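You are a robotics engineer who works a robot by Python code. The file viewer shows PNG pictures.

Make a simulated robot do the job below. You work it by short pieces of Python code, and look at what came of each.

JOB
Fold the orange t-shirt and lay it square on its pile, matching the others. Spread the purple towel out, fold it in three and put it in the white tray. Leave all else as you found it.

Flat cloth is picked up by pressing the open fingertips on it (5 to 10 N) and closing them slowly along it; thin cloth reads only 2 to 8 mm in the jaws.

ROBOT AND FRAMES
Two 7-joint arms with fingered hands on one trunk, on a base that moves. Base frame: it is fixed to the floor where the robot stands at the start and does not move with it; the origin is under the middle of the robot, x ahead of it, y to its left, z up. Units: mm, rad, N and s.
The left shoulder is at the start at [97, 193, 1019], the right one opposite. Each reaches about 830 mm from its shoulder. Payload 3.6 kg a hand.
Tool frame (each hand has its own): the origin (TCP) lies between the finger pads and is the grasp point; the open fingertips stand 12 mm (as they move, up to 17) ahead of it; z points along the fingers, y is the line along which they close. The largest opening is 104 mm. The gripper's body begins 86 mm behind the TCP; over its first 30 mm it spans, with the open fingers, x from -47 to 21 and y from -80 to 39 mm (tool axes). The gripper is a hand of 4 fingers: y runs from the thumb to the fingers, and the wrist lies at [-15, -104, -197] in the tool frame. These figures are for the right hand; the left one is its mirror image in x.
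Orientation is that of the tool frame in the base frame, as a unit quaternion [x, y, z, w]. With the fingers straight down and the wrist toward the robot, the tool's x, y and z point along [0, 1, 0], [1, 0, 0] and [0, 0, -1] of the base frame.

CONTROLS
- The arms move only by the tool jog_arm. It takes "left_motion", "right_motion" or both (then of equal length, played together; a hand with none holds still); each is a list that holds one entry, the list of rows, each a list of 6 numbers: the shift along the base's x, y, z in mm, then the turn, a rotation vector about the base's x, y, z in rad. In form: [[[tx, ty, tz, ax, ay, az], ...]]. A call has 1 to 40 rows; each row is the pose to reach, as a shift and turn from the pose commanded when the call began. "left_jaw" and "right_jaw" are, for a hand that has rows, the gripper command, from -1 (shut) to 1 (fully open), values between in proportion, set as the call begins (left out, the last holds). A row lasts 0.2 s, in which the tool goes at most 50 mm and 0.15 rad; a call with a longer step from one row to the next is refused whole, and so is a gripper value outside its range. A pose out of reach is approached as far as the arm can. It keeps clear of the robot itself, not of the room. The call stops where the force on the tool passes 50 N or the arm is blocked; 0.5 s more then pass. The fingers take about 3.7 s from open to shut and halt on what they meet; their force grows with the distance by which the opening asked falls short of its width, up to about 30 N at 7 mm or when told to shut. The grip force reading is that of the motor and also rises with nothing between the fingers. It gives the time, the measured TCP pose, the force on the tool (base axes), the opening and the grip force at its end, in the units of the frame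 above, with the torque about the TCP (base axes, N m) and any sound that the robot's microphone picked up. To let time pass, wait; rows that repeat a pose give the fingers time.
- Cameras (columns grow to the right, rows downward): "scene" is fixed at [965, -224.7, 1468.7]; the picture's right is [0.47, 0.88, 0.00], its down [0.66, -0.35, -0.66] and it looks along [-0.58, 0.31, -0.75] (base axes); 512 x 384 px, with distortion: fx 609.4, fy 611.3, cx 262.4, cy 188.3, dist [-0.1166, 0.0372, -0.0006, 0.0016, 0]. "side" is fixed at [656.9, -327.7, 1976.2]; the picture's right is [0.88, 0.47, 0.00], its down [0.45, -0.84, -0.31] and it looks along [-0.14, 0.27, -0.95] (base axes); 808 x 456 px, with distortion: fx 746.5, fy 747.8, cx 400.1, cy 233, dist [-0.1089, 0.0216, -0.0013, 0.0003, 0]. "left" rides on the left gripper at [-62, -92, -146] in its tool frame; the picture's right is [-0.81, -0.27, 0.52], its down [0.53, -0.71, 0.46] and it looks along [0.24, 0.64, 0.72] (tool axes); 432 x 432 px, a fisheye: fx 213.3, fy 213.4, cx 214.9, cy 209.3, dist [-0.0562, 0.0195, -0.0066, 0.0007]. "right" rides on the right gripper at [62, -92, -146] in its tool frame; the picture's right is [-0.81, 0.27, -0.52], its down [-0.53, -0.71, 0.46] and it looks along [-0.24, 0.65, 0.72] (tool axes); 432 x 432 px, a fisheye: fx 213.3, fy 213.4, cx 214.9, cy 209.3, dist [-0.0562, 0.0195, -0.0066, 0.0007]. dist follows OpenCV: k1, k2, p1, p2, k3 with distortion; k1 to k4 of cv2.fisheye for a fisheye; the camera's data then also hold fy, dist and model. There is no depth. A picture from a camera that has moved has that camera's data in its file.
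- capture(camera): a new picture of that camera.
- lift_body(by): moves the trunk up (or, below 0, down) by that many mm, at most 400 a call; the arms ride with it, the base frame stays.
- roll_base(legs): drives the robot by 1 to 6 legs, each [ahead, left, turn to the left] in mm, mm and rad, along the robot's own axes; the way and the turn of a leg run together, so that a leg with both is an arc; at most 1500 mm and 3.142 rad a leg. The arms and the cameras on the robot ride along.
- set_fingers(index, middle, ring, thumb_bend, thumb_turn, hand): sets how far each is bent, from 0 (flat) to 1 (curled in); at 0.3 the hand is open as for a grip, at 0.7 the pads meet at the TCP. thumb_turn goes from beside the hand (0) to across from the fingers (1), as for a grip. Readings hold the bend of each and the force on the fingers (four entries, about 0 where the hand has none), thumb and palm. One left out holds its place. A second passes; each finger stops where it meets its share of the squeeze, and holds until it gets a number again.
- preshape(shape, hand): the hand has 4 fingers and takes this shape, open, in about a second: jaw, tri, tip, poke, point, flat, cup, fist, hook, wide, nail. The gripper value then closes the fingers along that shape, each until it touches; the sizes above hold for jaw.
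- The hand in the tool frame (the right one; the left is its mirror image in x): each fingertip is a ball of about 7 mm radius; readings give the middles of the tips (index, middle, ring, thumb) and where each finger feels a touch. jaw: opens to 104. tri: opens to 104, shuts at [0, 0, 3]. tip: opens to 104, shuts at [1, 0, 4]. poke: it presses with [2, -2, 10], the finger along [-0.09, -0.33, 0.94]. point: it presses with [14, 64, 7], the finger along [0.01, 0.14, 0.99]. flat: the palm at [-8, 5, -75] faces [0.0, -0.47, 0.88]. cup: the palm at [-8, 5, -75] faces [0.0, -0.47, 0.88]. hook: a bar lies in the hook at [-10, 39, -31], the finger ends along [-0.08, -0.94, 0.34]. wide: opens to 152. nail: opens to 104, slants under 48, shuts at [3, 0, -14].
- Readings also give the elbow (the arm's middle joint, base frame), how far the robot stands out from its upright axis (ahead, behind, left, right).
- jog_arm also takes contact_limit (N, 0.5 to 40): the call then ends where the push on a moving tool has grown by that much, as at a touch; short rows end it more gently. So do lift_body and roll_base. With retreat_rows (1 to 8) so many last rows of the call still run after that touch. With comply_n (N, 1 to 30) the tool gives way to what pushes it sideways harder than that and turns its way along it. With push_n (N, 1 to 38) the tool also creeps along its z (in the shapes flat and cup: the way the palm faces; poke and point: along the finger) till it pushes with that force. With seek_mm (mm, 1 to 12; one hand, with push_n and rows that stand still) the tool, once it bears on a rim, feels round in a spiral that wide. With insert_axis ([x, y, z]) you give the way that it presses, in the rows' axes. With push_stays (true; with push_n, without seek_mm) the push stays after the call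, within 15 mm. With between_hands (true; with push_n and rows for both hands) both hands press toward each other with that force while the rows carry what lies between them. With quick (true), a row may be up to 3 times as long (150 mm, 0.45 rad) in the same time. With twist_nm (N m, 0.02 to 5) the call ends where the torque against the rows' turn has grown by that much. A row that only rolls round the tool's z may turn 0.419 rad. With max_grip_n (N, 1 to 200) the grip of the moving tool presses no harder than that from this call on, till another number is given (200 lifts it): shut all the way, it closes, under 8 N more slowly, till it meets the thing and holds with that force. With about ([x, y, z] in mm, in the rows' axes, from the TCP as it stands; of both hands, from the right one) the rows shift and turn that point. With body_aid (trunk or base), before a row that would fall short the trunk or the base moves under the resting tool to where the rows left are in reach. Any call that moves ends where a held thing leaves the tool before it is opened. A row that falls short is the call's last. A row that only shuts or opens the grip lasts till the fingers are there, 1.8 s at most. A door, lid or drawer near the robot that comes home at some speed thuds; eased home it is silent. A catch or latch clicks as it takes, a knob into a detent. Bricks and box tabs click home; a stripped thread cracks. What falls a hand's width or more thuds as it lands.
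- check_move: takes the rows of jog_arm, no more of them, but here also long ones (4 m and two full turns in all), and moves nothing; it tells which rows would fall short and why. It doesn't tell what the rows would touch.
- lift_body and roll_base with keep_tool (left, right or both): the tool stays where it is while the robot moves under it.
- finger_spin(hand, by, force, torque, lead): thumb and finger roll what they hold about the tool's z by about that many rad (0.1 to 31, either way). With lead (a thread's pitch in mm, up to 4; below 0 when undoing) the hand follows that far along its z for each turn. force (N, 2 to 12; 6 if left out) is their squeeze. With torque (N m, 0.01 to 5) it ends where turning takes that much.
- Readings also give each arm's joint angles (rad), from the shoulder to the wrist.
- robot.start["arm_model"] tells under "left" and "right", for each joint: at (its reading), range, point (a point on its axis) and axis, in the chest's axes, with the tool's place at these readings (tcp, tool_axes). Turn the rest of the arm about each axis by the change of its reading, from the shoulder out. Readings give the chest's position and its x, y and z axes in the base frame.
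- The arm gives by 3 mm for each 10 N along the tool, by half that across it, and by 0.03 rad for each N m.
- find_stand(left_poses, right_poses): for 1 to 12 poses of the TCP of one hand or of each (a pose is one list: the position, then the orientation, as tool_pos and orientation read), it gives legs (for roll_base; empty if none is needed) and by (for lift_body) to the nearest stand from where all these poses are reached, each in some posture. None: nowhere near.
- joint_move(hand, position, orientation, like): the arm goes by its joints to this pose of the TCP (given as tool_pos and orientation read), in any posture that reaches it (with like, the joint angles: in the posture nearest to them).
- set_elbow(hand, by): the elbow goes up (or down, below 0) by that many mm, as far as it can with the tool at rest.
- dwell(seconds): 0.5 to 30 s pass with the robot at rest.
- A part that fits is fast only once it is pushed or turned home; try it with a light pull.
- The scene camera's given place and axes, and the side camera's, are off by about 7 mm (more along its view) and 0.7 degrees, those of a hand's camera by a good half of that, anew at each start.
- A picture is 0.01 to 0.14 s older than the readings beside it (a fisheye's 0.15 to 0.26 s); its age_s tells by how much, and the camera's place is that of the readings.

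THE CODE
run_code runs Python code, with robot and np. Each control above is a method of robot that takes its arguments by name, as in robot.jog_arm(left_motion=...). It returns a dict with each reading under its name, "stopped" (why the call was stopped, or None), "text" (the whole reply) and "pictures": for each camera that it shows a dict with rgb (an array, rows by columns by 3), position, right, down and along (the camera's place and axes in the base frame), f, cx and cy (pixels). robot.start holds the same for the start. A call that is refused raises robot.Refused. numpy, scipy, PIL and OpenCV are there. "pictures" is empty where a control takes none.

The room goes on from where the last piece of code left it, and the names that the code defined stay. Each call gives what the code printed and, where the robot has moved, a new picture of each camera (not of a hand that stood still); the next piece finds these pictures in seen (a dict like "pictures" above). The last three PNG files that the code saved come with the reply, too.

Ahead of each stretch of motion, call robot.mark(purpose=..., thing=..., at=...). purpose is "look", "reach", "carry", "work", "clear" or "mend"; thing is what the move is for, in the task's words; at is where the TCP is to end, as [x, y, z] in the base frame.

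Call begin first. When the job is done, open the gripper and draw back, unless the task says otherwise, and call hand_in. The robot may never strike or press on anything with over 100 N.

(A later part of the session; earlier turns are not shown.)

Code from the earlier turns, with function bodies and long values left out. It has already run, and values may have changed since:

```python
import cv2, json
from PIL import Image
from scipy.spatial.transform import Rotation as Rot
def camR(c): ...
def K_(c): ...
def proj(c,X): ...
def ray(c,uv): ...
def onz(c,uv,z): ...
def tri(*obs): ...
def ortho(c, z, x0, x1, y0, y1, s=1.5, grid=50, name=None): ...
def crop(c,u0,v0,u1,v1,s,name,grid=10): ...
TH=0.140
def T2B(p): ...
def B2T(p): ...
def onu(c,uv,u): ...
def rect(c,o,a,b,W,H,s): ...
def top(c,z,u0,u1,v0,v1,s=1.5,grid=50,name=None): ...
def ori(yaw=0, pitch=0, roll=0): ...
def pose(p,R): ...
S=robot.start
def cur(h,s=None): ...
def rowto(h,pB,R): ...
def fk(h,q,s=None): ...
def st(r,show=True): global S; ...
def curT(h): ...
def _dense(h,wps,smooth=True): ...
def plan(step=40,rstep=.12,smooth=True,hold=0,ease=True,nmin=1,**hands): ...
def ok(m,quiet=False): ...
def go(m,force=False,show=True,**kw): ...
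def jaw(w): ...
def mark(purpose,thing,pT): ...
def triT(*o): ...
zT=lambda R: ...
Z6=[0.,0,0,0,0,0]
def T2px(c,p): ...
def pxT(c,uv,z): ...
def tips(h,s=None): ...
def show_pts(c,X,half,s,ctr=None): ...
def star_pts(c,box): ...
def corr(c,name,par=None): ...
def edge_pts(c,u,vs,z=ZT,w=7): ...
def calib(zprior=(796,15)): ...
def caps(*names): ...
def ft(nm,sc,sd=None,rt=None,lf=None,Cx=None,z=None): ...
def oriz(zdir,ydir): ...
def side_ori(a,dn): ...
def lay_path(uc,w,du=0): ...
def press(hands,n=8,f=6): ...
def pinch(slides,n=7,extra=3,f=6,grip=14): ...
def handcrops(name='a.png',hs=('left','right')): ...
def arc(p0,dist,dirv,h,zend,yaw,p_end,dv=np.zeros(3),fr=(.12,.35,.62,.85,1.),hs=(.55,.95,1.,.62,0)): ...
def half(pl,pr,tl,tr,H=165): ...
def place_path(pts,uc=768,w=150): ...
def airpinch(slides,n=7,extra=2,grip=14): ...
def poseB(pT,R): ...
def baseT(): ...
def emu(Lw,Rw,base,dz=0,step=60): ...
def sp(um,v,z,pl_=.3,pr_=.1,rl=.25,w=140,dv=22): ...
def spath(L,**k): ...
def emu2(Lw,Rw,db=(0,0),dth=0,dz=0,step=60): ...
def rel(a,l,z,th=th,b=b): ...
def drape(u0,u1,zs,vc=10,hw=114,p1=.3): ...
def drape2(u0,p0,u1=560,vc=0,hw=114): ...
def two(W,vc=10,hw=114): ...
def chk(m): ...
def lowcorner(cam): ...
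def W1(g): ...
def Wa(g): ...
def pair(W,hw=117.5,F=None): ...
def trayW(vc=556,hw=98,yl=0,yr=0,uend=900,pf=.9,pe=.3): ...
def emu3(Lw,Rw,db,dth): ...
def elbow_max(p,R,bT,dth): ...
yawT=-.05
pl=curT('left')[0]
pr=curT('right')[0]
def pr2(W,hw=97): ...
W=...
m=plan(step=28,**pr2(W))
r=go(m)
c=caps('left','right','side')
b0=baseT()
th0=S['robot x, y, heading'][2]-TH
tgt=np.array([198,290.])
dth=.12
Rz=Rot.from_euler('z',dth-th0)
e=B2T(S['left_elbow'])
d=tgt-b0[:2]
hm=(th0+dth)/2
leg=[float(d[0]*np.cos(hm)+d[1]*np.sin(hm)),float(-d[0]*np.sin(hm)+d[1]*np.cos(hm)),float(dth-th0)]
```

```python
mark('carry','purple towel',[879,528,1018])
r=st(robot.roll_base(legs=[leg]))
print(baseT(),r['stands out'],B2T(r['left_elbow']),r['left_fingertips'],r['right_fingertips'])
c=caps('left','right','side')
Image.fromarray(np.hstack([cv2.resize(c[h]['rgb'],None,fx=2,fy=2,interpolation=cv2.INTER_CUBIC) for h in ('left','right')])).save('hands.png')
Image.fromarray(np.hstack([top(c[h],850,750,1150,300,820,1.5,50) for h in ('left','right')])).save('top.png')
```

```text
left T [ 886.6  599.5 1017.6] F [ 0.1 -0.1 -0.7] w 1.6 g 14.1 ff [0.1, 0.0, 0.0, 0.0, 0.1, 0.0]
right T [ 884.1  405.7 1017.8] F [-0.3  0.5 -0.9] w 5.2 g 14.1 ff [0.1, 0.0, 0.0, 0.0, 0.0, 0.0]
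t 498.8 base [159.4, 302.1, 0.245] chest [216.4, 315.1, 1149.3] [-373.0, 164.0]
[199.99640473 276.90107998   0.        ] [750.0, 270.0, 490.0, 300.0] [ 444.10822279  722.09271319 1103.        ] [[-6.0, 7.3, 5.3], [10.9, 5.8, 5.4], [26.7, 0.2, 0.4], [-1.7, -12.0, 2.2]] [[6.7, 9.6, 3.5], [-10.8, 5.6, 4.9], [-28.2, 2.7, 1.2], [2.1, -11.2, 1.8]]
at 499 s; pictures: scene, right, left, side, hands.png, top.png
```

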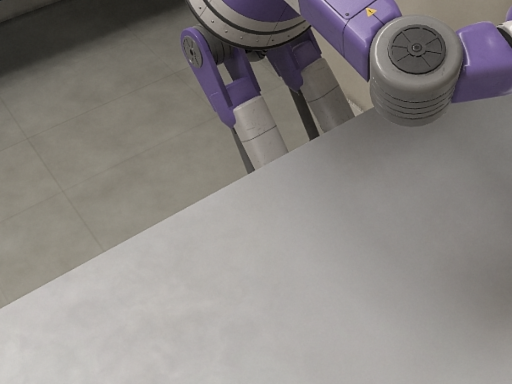

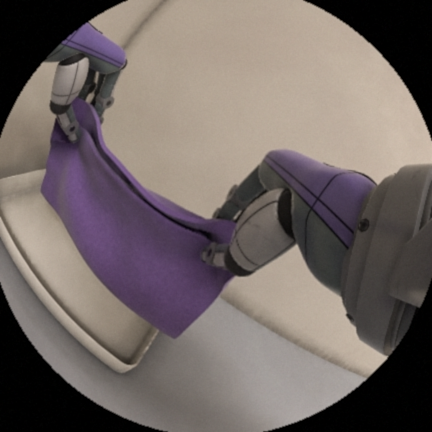

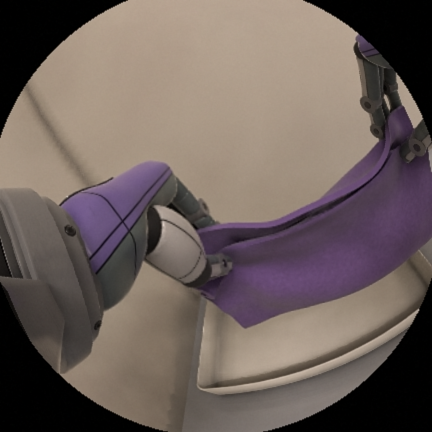

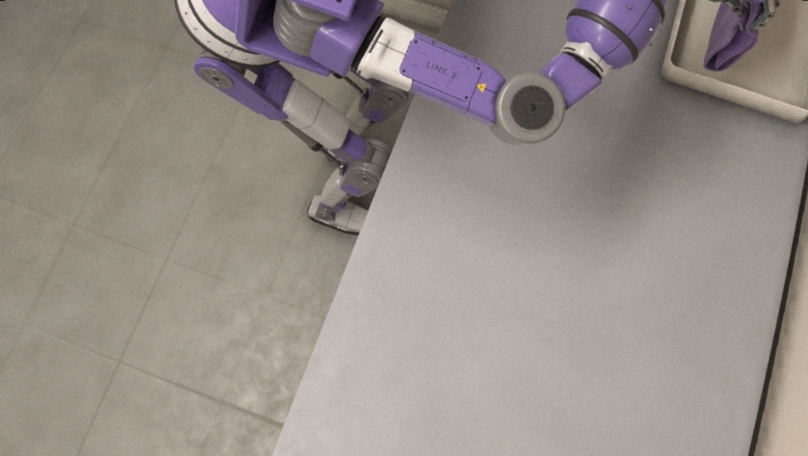

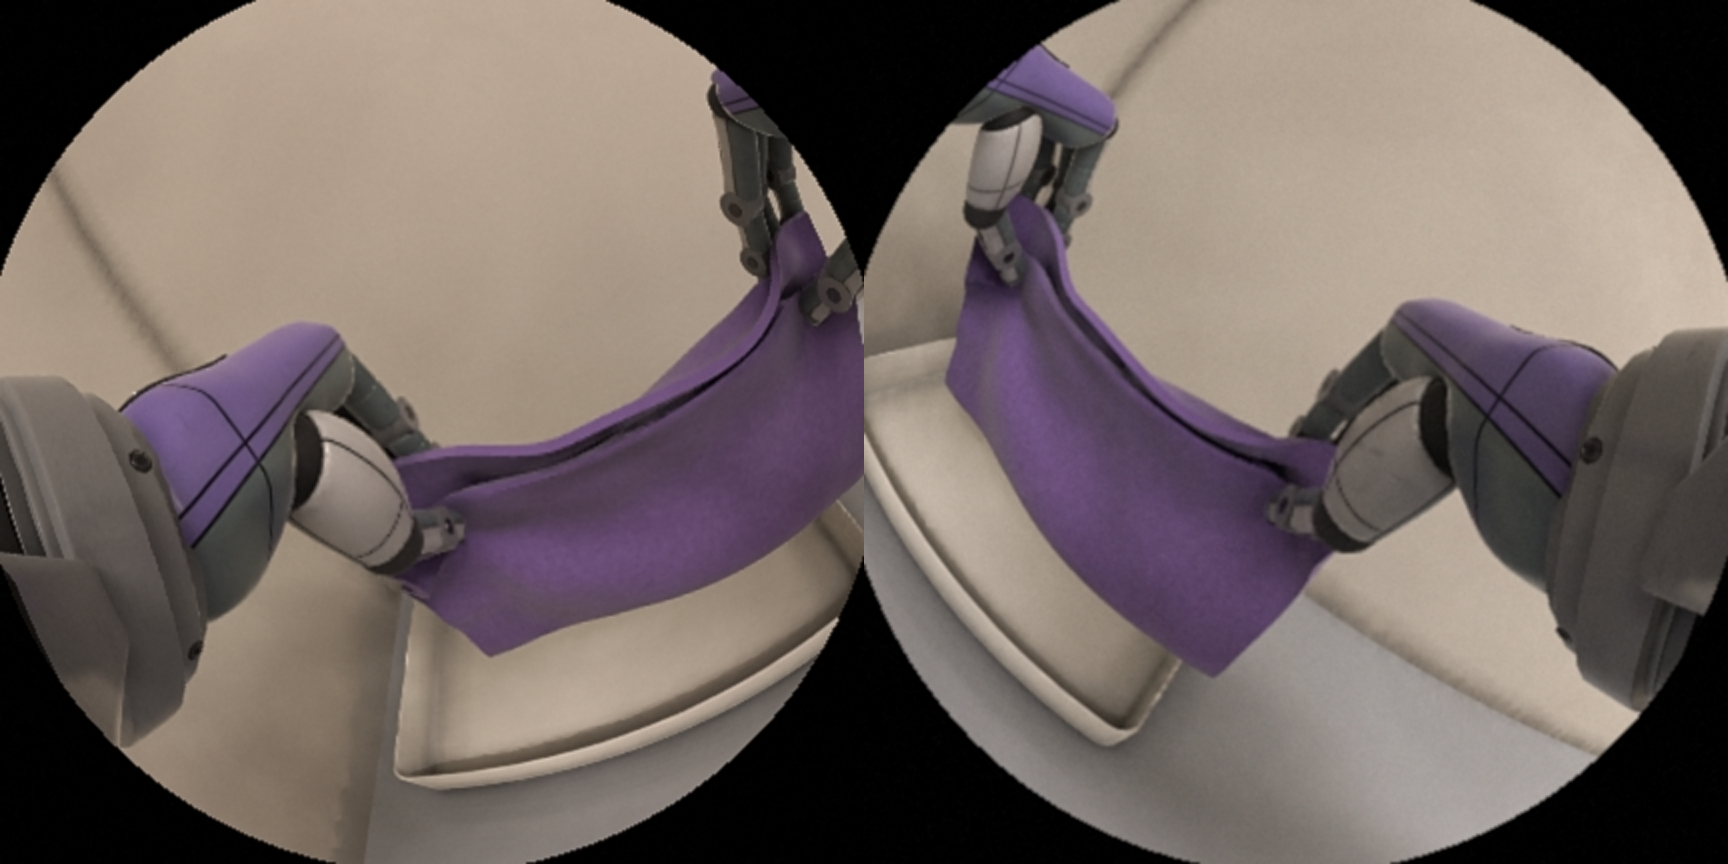

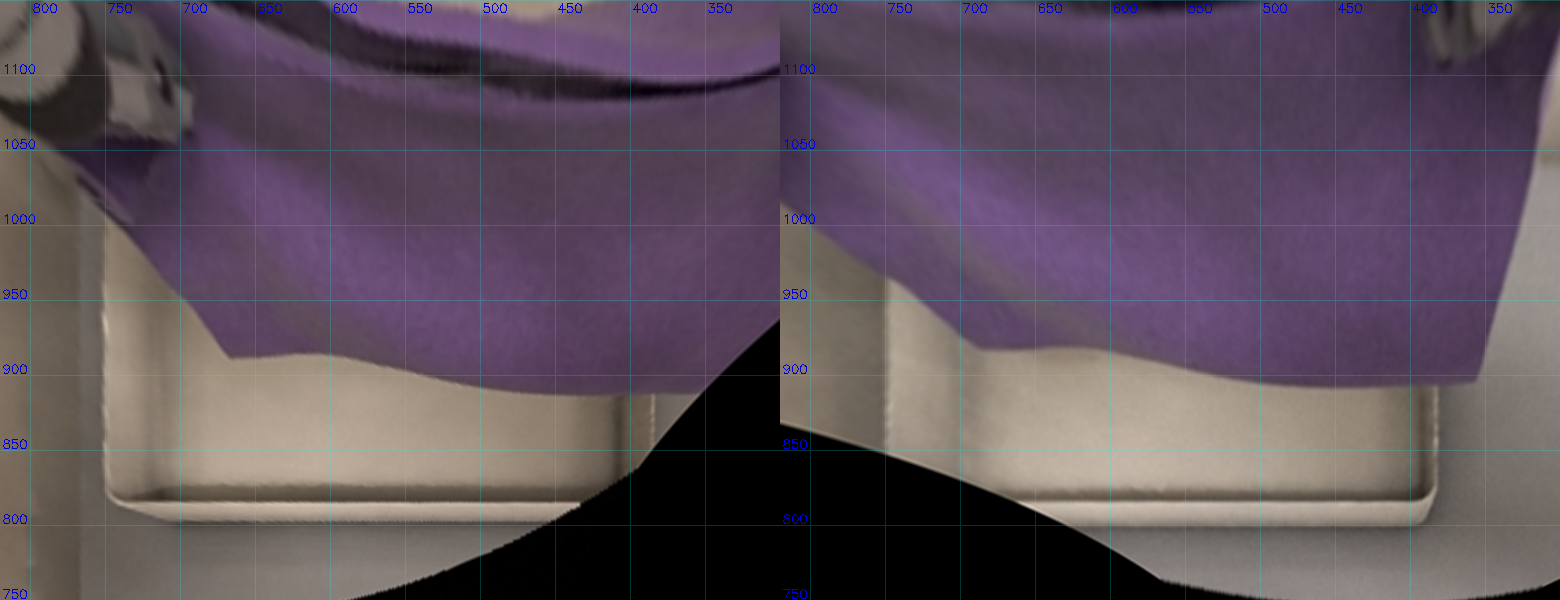

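```python
def trayP(vc=556,uf=1008,pf=.85,yr=.3,yl=.1,pe=.3):
    return [(uf-45,vc-15,1008,0,yl,yr,pf-.15),(uf-4,vc,978,0,yl,yr,pf),(uf,vc,945,0,yl,yr,pf),(uf-22,vc,916,0,yl,yr,pf-.12),(uf-62,vc,878,0,yl*.8,yr*.8,(pf+pe)/2),(uf-108,vc,845,0,yl*.5,yr*.6,pe)]
for kw in [dict(),dict(pf=1.),dict(uf=998),dict(uf=998,yr=.4),dict(uf=990,vc=552,yr=.35)]:
    print(kw,chk(plan(step=26,**pr2(trayP(**kw)))))
```

```text
{} ok
{'pf': 1.0} ok
{'uf': 998} ok
{'uf': 998, 'yr': 0.4} ok
{'uf': 990, 'vc': 552, 'yr': 0.35} ok
at 499 s; pictures: scene, side
```

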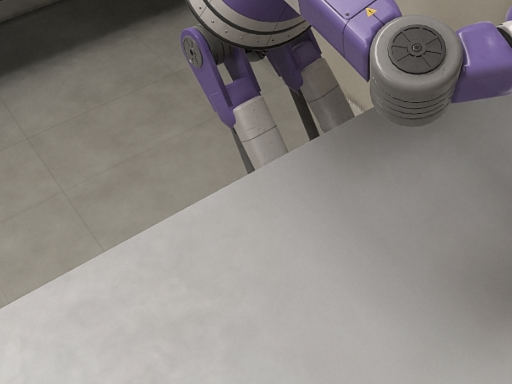

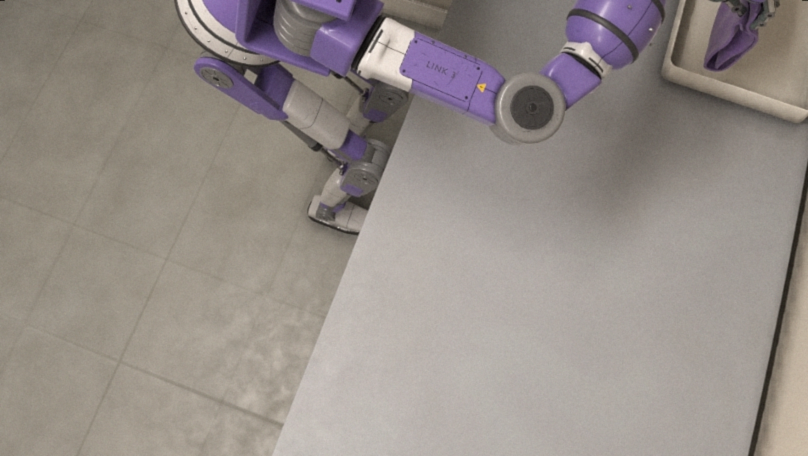

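```python
m=plan(step=22,rstep=.1,**pr2(trayP(vc=558)))
if chk(m)!='ok': m=plan(step=22,rstep=.1,**pr2(trayP()))
mark('carry','purple towel',[900,558,845])
r=go(m)
print(r['stands out'],B2T(r['left_elbow']),r['left_fingertips'],r['right_fingertips'])
c=caps('left','right','side')
Image.fromarray(np.hstack([cv2.resize(c[h]['rgb'],None,fx=2,fy=2,interpolation=cv2.INTER_CUBIC) for h in ('left','right')])).save('hands.png')
crop(c['side'],620,0,808,140,5,'a.png');
```

```text
left T [900.2 654.8 845.4] F [ 0.2 -0.3 -0.6] w 0.0 g 13.8 ff [0.0, 0.0, 0.1, 0.0, 0.1, 0.0]
right T [900.2 460.2 845.2] F [-0.   0.7 -0.8] w 4.5 g 13.5 ff [0.1, 0.0, 0.1, 0.0, 0.0, 0.0]
t 503.2 base [159.4, 302.3, 0.245] chest [216.5, 314.9, 1148.6] [-373.0, 164.0]
[770.0, 270.0, 470.0, 260.0] [ 464.37141464  701.05933362 1080.        ] [[-6.8, 4.4, 5.0], [11.5, 4.6, 5.2], [26.7, 0.2, 0.4], [-1.3, -13.8, 2.5]] [[5.8, 8.5, 3.7], [-11.0, 4.7, 4.1], [-28.3, 1.9, -0.2], [1.6, -11.7, 2.2]]
at 503 s; pictures: scene, right, left, side, hands.png, a.png
```

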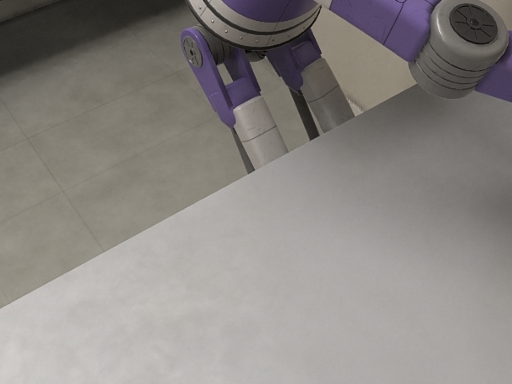

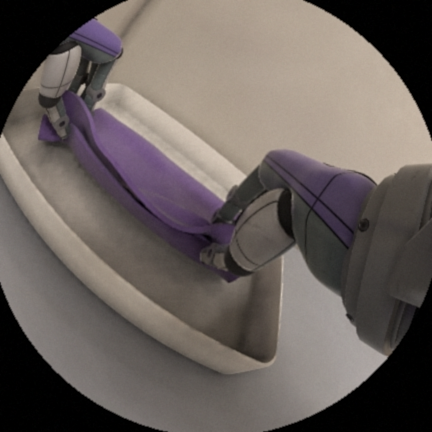

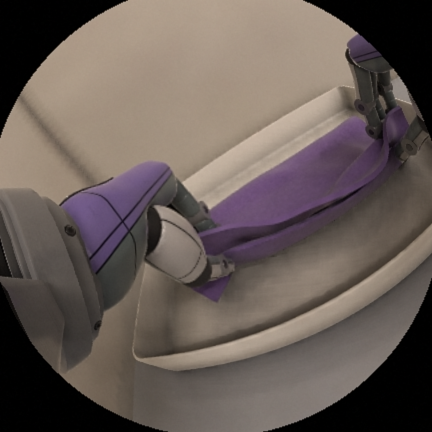

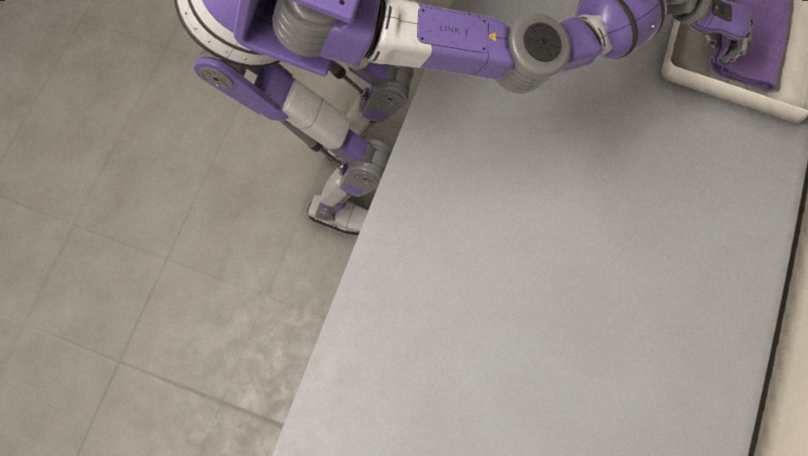

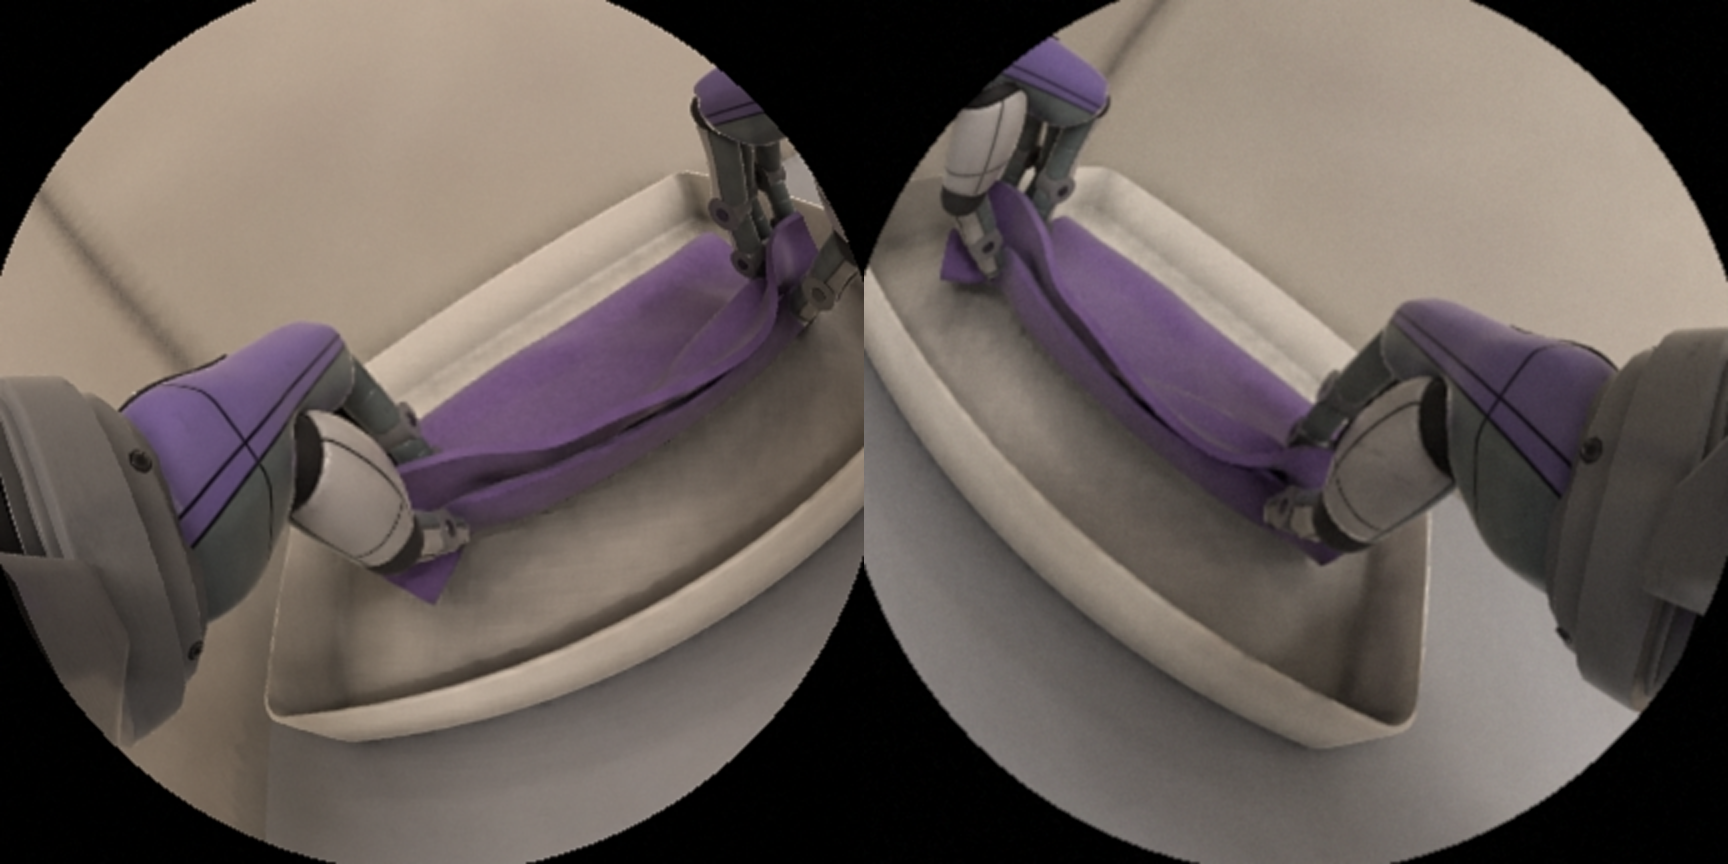

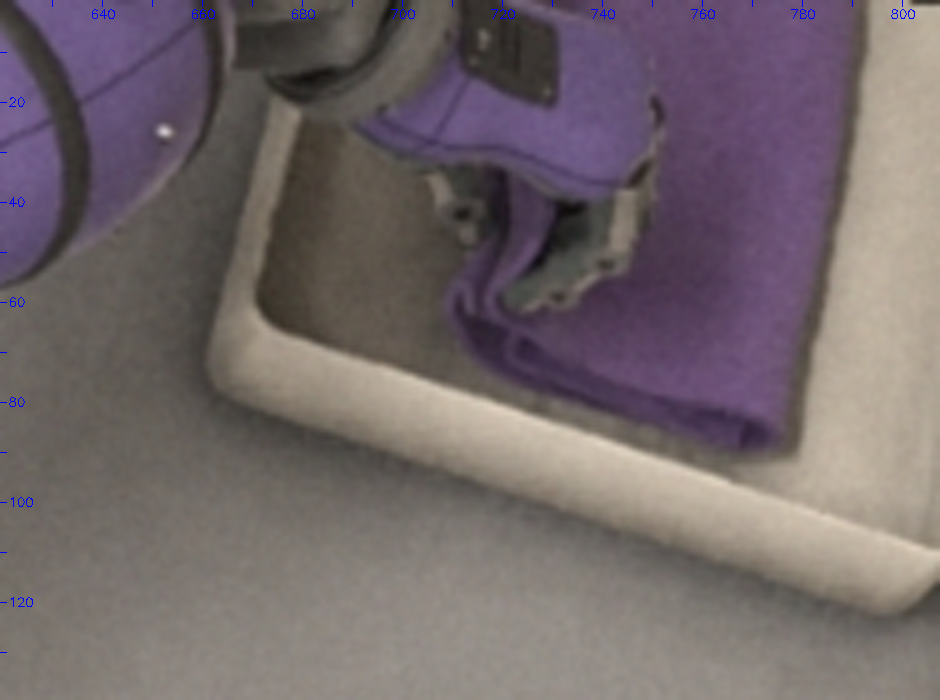

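```python
m=plan(step=10,**pr2([(893,558,835,0,.02,.08,.24)]))
mark('carry','purple towel',[893,558,835])
r=go(m)
mark('clear','purple towel',[885,558,900])
r=st(robot.jog_arm(left_motion=[[Z6]],right_motion=[[Z6]],left_jaw=jaw(48),right_jaw=jaw(48)))
print(r['left_fingertips'],r['right_fingertips'])
c=caps('left','right','side')
Image.fromarray(np.hstack([cv2.resize(c[h]['rgb'],None,fx=2,fy=2,interpolation=cv2.INTER_CUBIC) for h in ('left','right')])).save('hands.png')
crop(c['side'],620,0,808,140,5,'a.png');
```

```text
left T [892.6 654.6 835.5] F [ 0.4 -0.1  0.1] w 0.0 g 14.1 ff [0.0, 0.0, 0.0, 0.0, 0.0, 0.0]
right T [893.4 461.2 835. ] F [-0.3  0.5 -0.5] w 4.5 g 13.5 ff [0.1, 0.1, 0.0, 0.0, 0.0, 0.0]
t 504.1 base [159.4, 302.3, 0.245] chest [216.4, 315.0, 1148.6] [-373.0, 164.0]
left T [892.5 654.7 835.3] F [ 0.1  0.1 -0.2] w 48.5 g 0.0 ff [0.0, 0.1, 0.1, 0.0, 0.0, 0.0]
right T [893.6 460.9 835. ] F [-0.5 -0.  -0.5] w 46.1 g 0.0 ff [0.0, 0.0, 0.0, 0.0, 0.1, 0.0]
t 505.3 base [159.4, 302.3, 0.245] chest [216.4, 314.9, 1148.6] [-373.0, 164.0]
[[-6.5, 30.8, 4.7], [11.5, 31.0, 3.8], [27.2, 31.4, -0.2], [-0.6, -32.1, 3.3]] [[6.5, 30.7, 4.3], [-11.5, 30.6, 4.3], [-27.2, 31.0, -0.2], [0.1, -31.5, 2.6]]
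at 505 s; pictures: scene, right, left, side, hands.png, a.png
```

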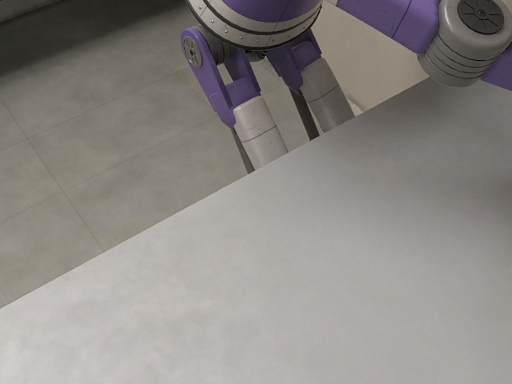

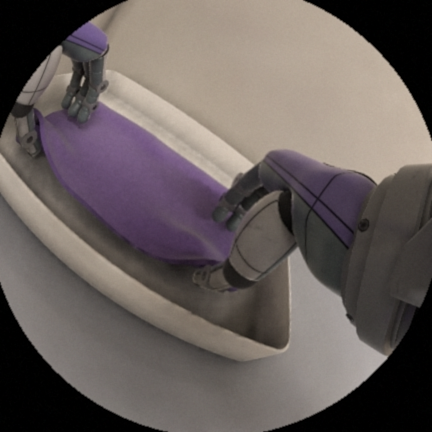

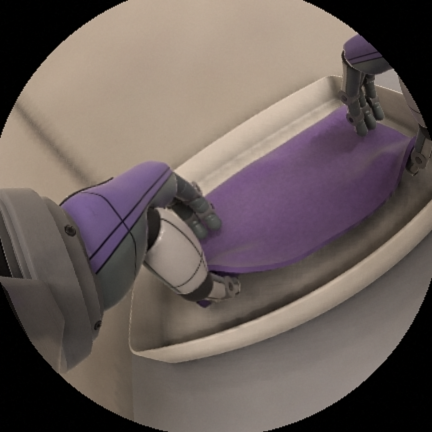

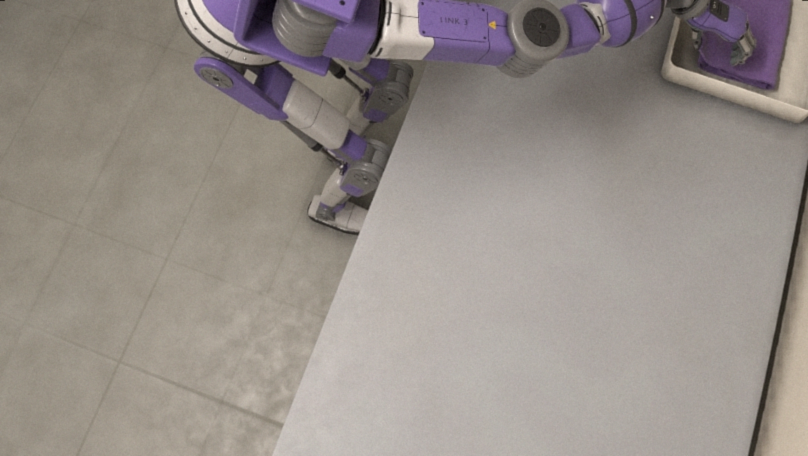

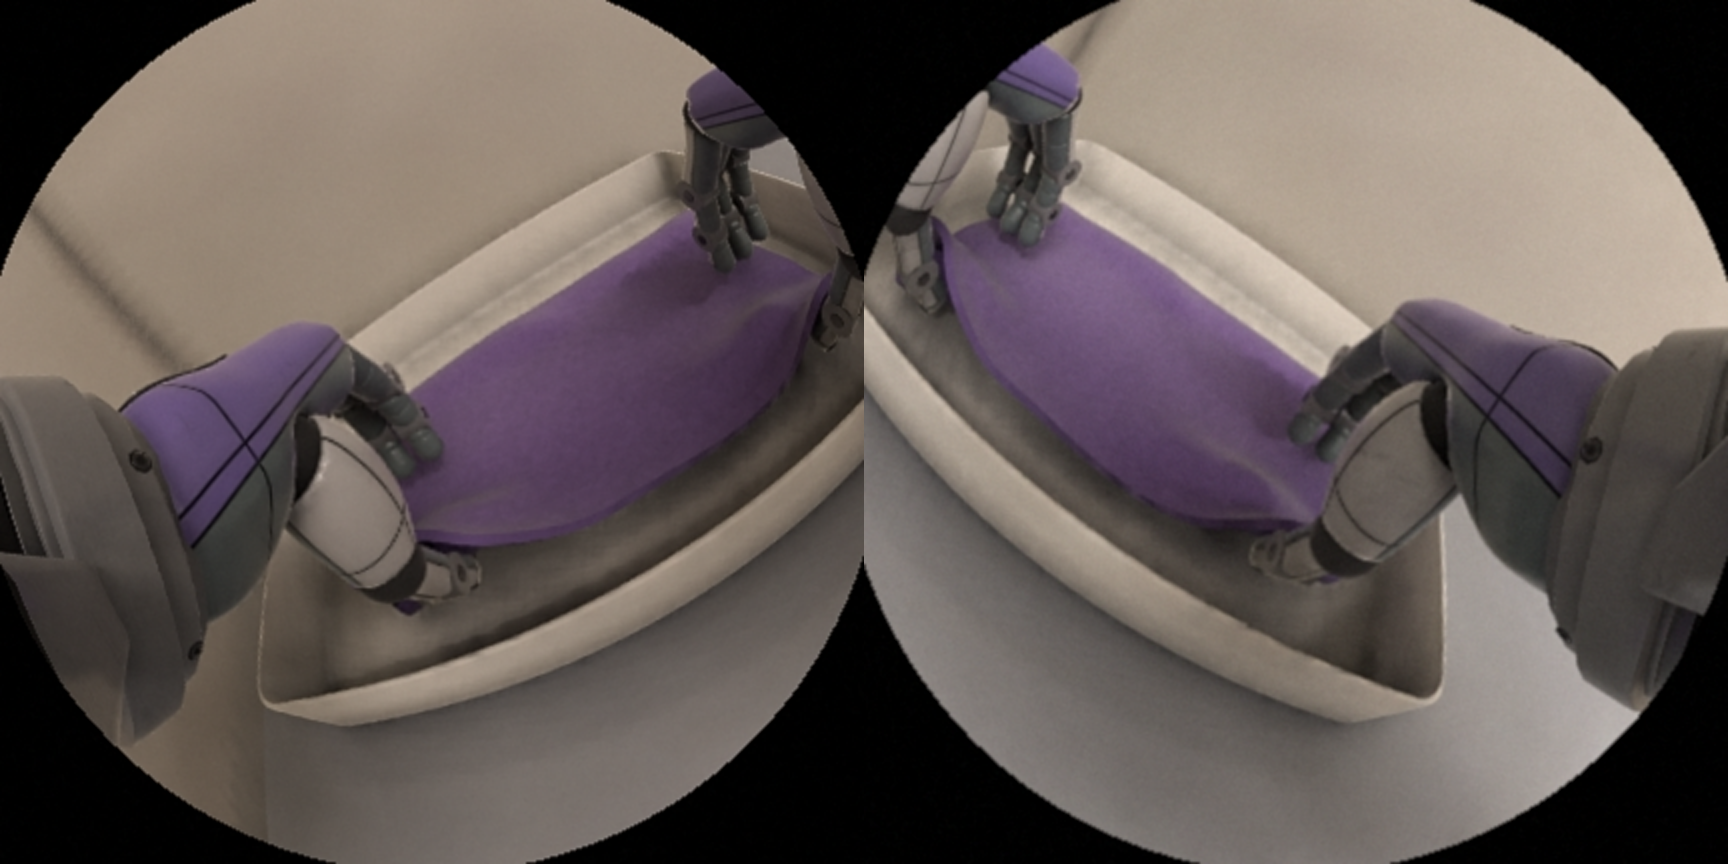

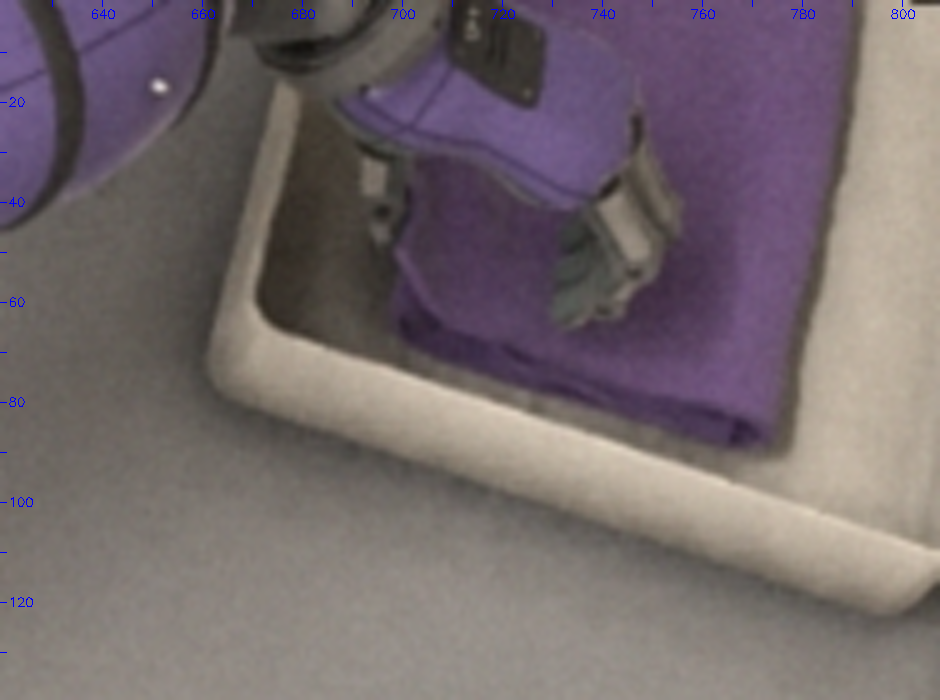

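```python
m=plan(step=22,**pr2([(882,558,850,0,.02,.08,.2),(872,556,885,0,.03,.1,.12),(862,548,975,0,.05,.14,.0)]))
print(chk(m))
mark('clear','purple towel',[862,548,975])
r=go(m)
print(r['stands out'],B2T(r['left_elbow']))
c=caps('left','right','side')
Image.fromarray(np.hstack([cv2.resize(c[h]['rgb'],None,fx=2,fy=2,interpolation=cv2.INTER_CUBIC) for h in ('left','right')])).save('hands.png')
Image.fromarray(np.hstack([top(c[h],818,770,1130,330,800,1.8,50) for h in ('left','right')])).save('top.png')
crop(c['side'],620,0,808,140,5,'a.png');
```

```text
ok
left T [861.7 645.5 974.5] F [ 0.1  0.1 -0.4] w 48.6 g 0.1 ff [0.1, 0.0, 0.0, 0.0, 0.1, 0.0]
right T [860.9 451.5 974.7] F [-0.5 -0.  -0.7] w 46.1 g 0.0 ff [0.0, 0.0, 0.0, 0.2, 0.1, 0.1]
t 507.4 base [159.4, 302.3, 0.245] chest [216.1, 314.8, 1150.1] [-373.0, 164.0]
[760.0, 270.0, 460.0, 260.0] [ 471.44246973  701.07274782 1159.        ]
at 507 s; pictures: scene, right, left, side, hands.png, top.png, a.png
```

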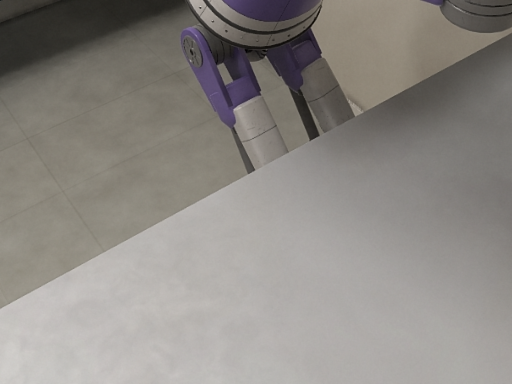

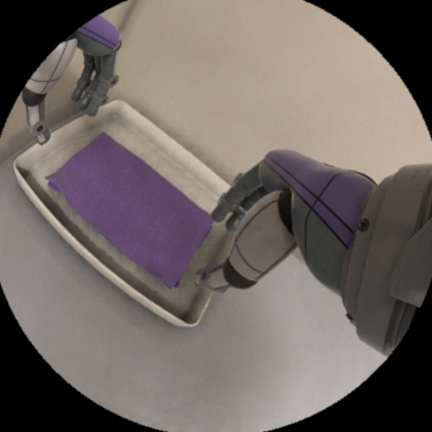

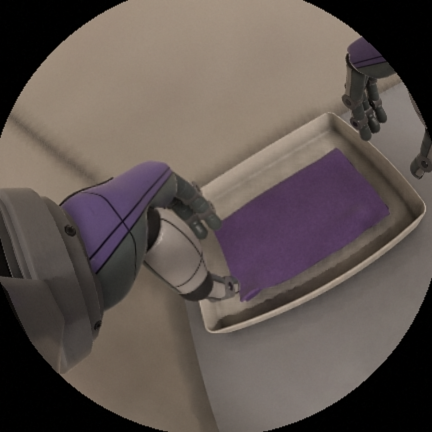

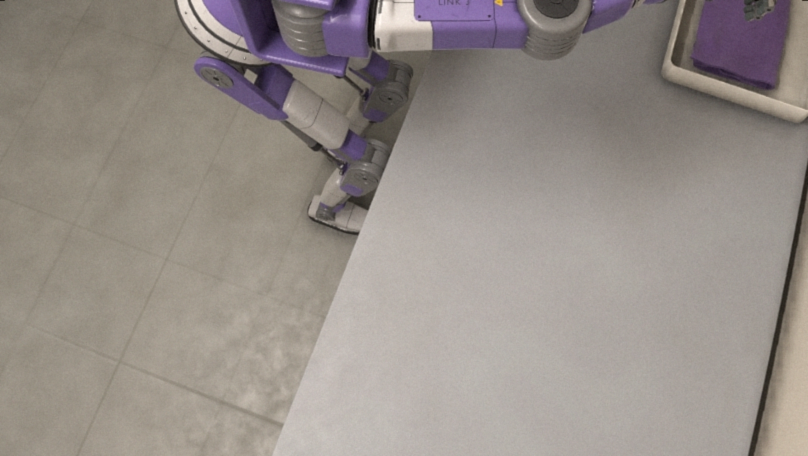

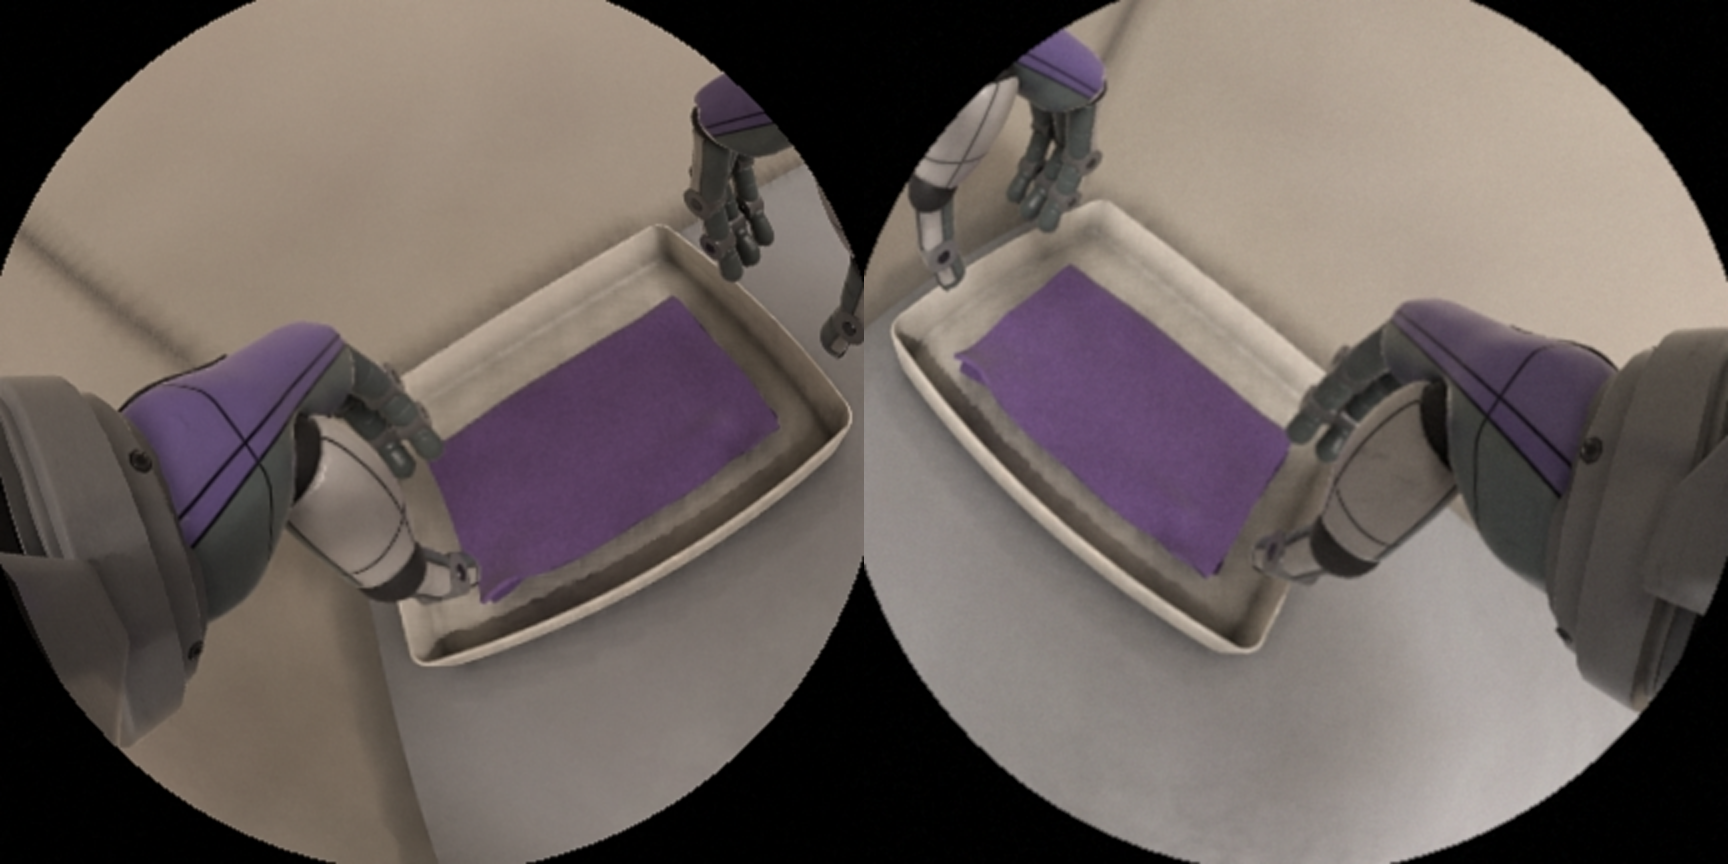

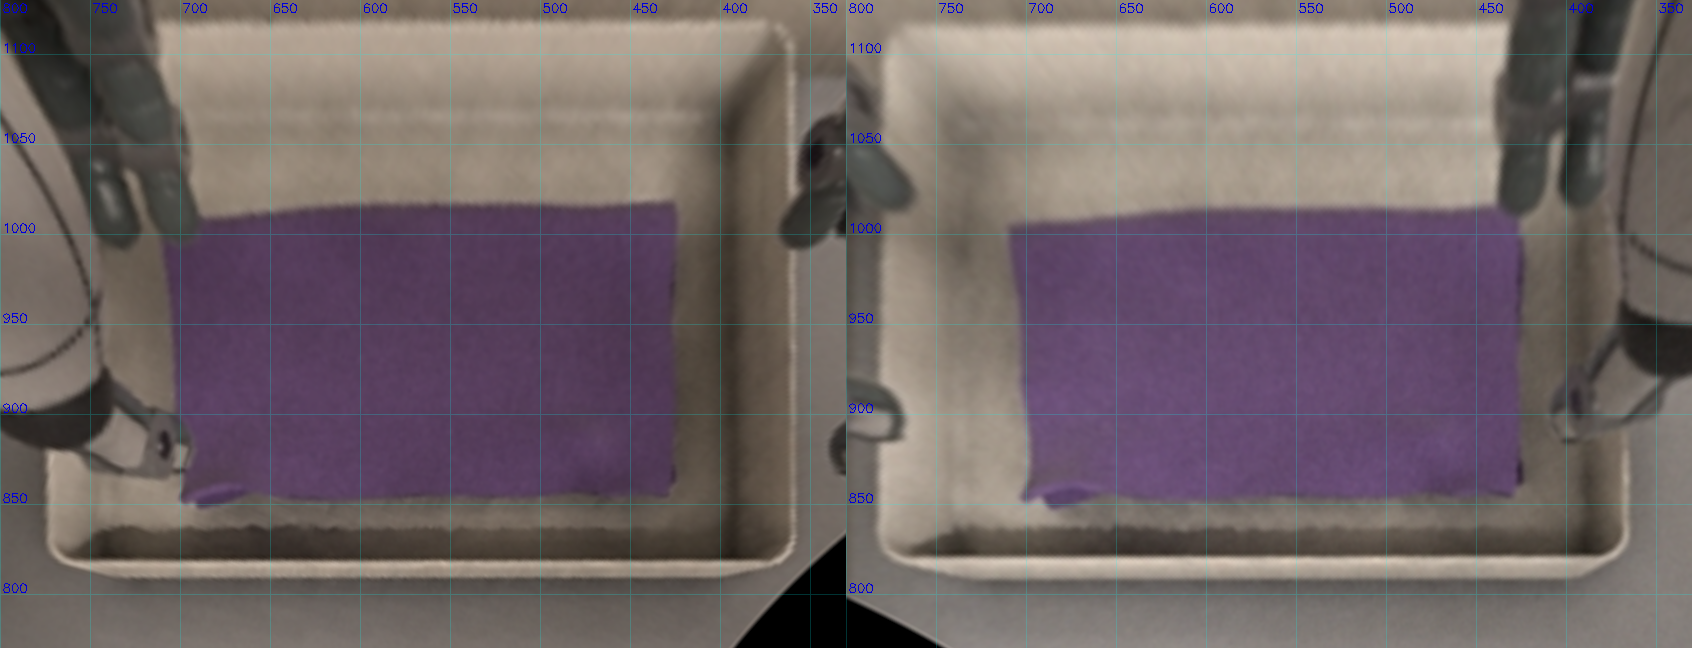

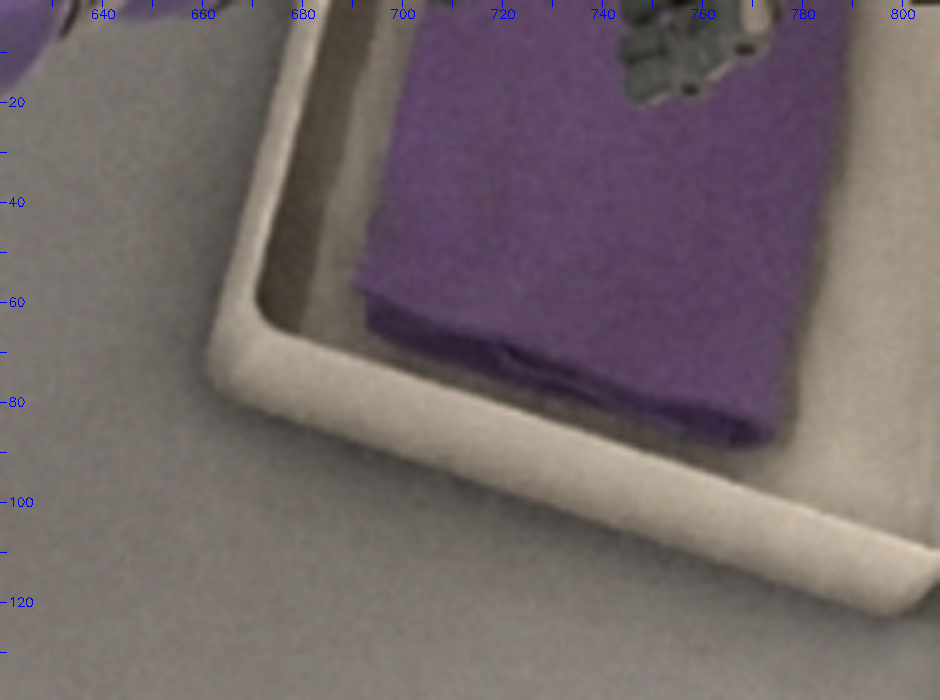

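```python
m=plan(step=40,left=[([730,500,1010],ori(0,.1))],right=[([720,230,1010],ori(.1,.1))])
print(chk(m), elbow_max([730,500,1010],ori(0,.1),baseT()[:2],.105))
mark('clear','purple towel',[725,365,1010])
r=go(m,left_jaw=1,right_jaw=1)
print(r['stands out'],B2T(r['left_elbow']))
c=caps('left','right','side')
Image.fromarray(np.hstack([cv2.resize(c[h]['rgb'],None,fx=2,fy=2,interpolation=cv2.INTER_CUBIC) for h in ('left','right')])).save('hands.png')
print([T2px(c[h],[760,-720,880]) for h in ('left','right')])
```

```text
ok (359, 807)
left T [ 729.9  499.8 1009.7] F [-0.3  0.2 -0.3] w 97.9 g 0.2 ff [0.0, 0.0, 0.0, 0.0, 0.1, 0.0]
right T [ 721.1  229.7 1009.4] F [-0.4  0.1 -0.2] w 103.7 g 0.0 ff [0.0, 0.0, 0.1, 0.0, 0.1, 0.0]
t 509.4 base [159.4, 302.3, 0.245] chest [216.2, 314.9, 1150.1] [-373.0, 164.0]
[620.0, 270.0, 500.0, 460.0] [ 422.01755626  737.3243399  1181.        ]
[array([21331.6       ,    68.93026353]), array([378.93319802, 364.52273248])]
at 510 s; pictures: scene, right, left, side, hands.png
```

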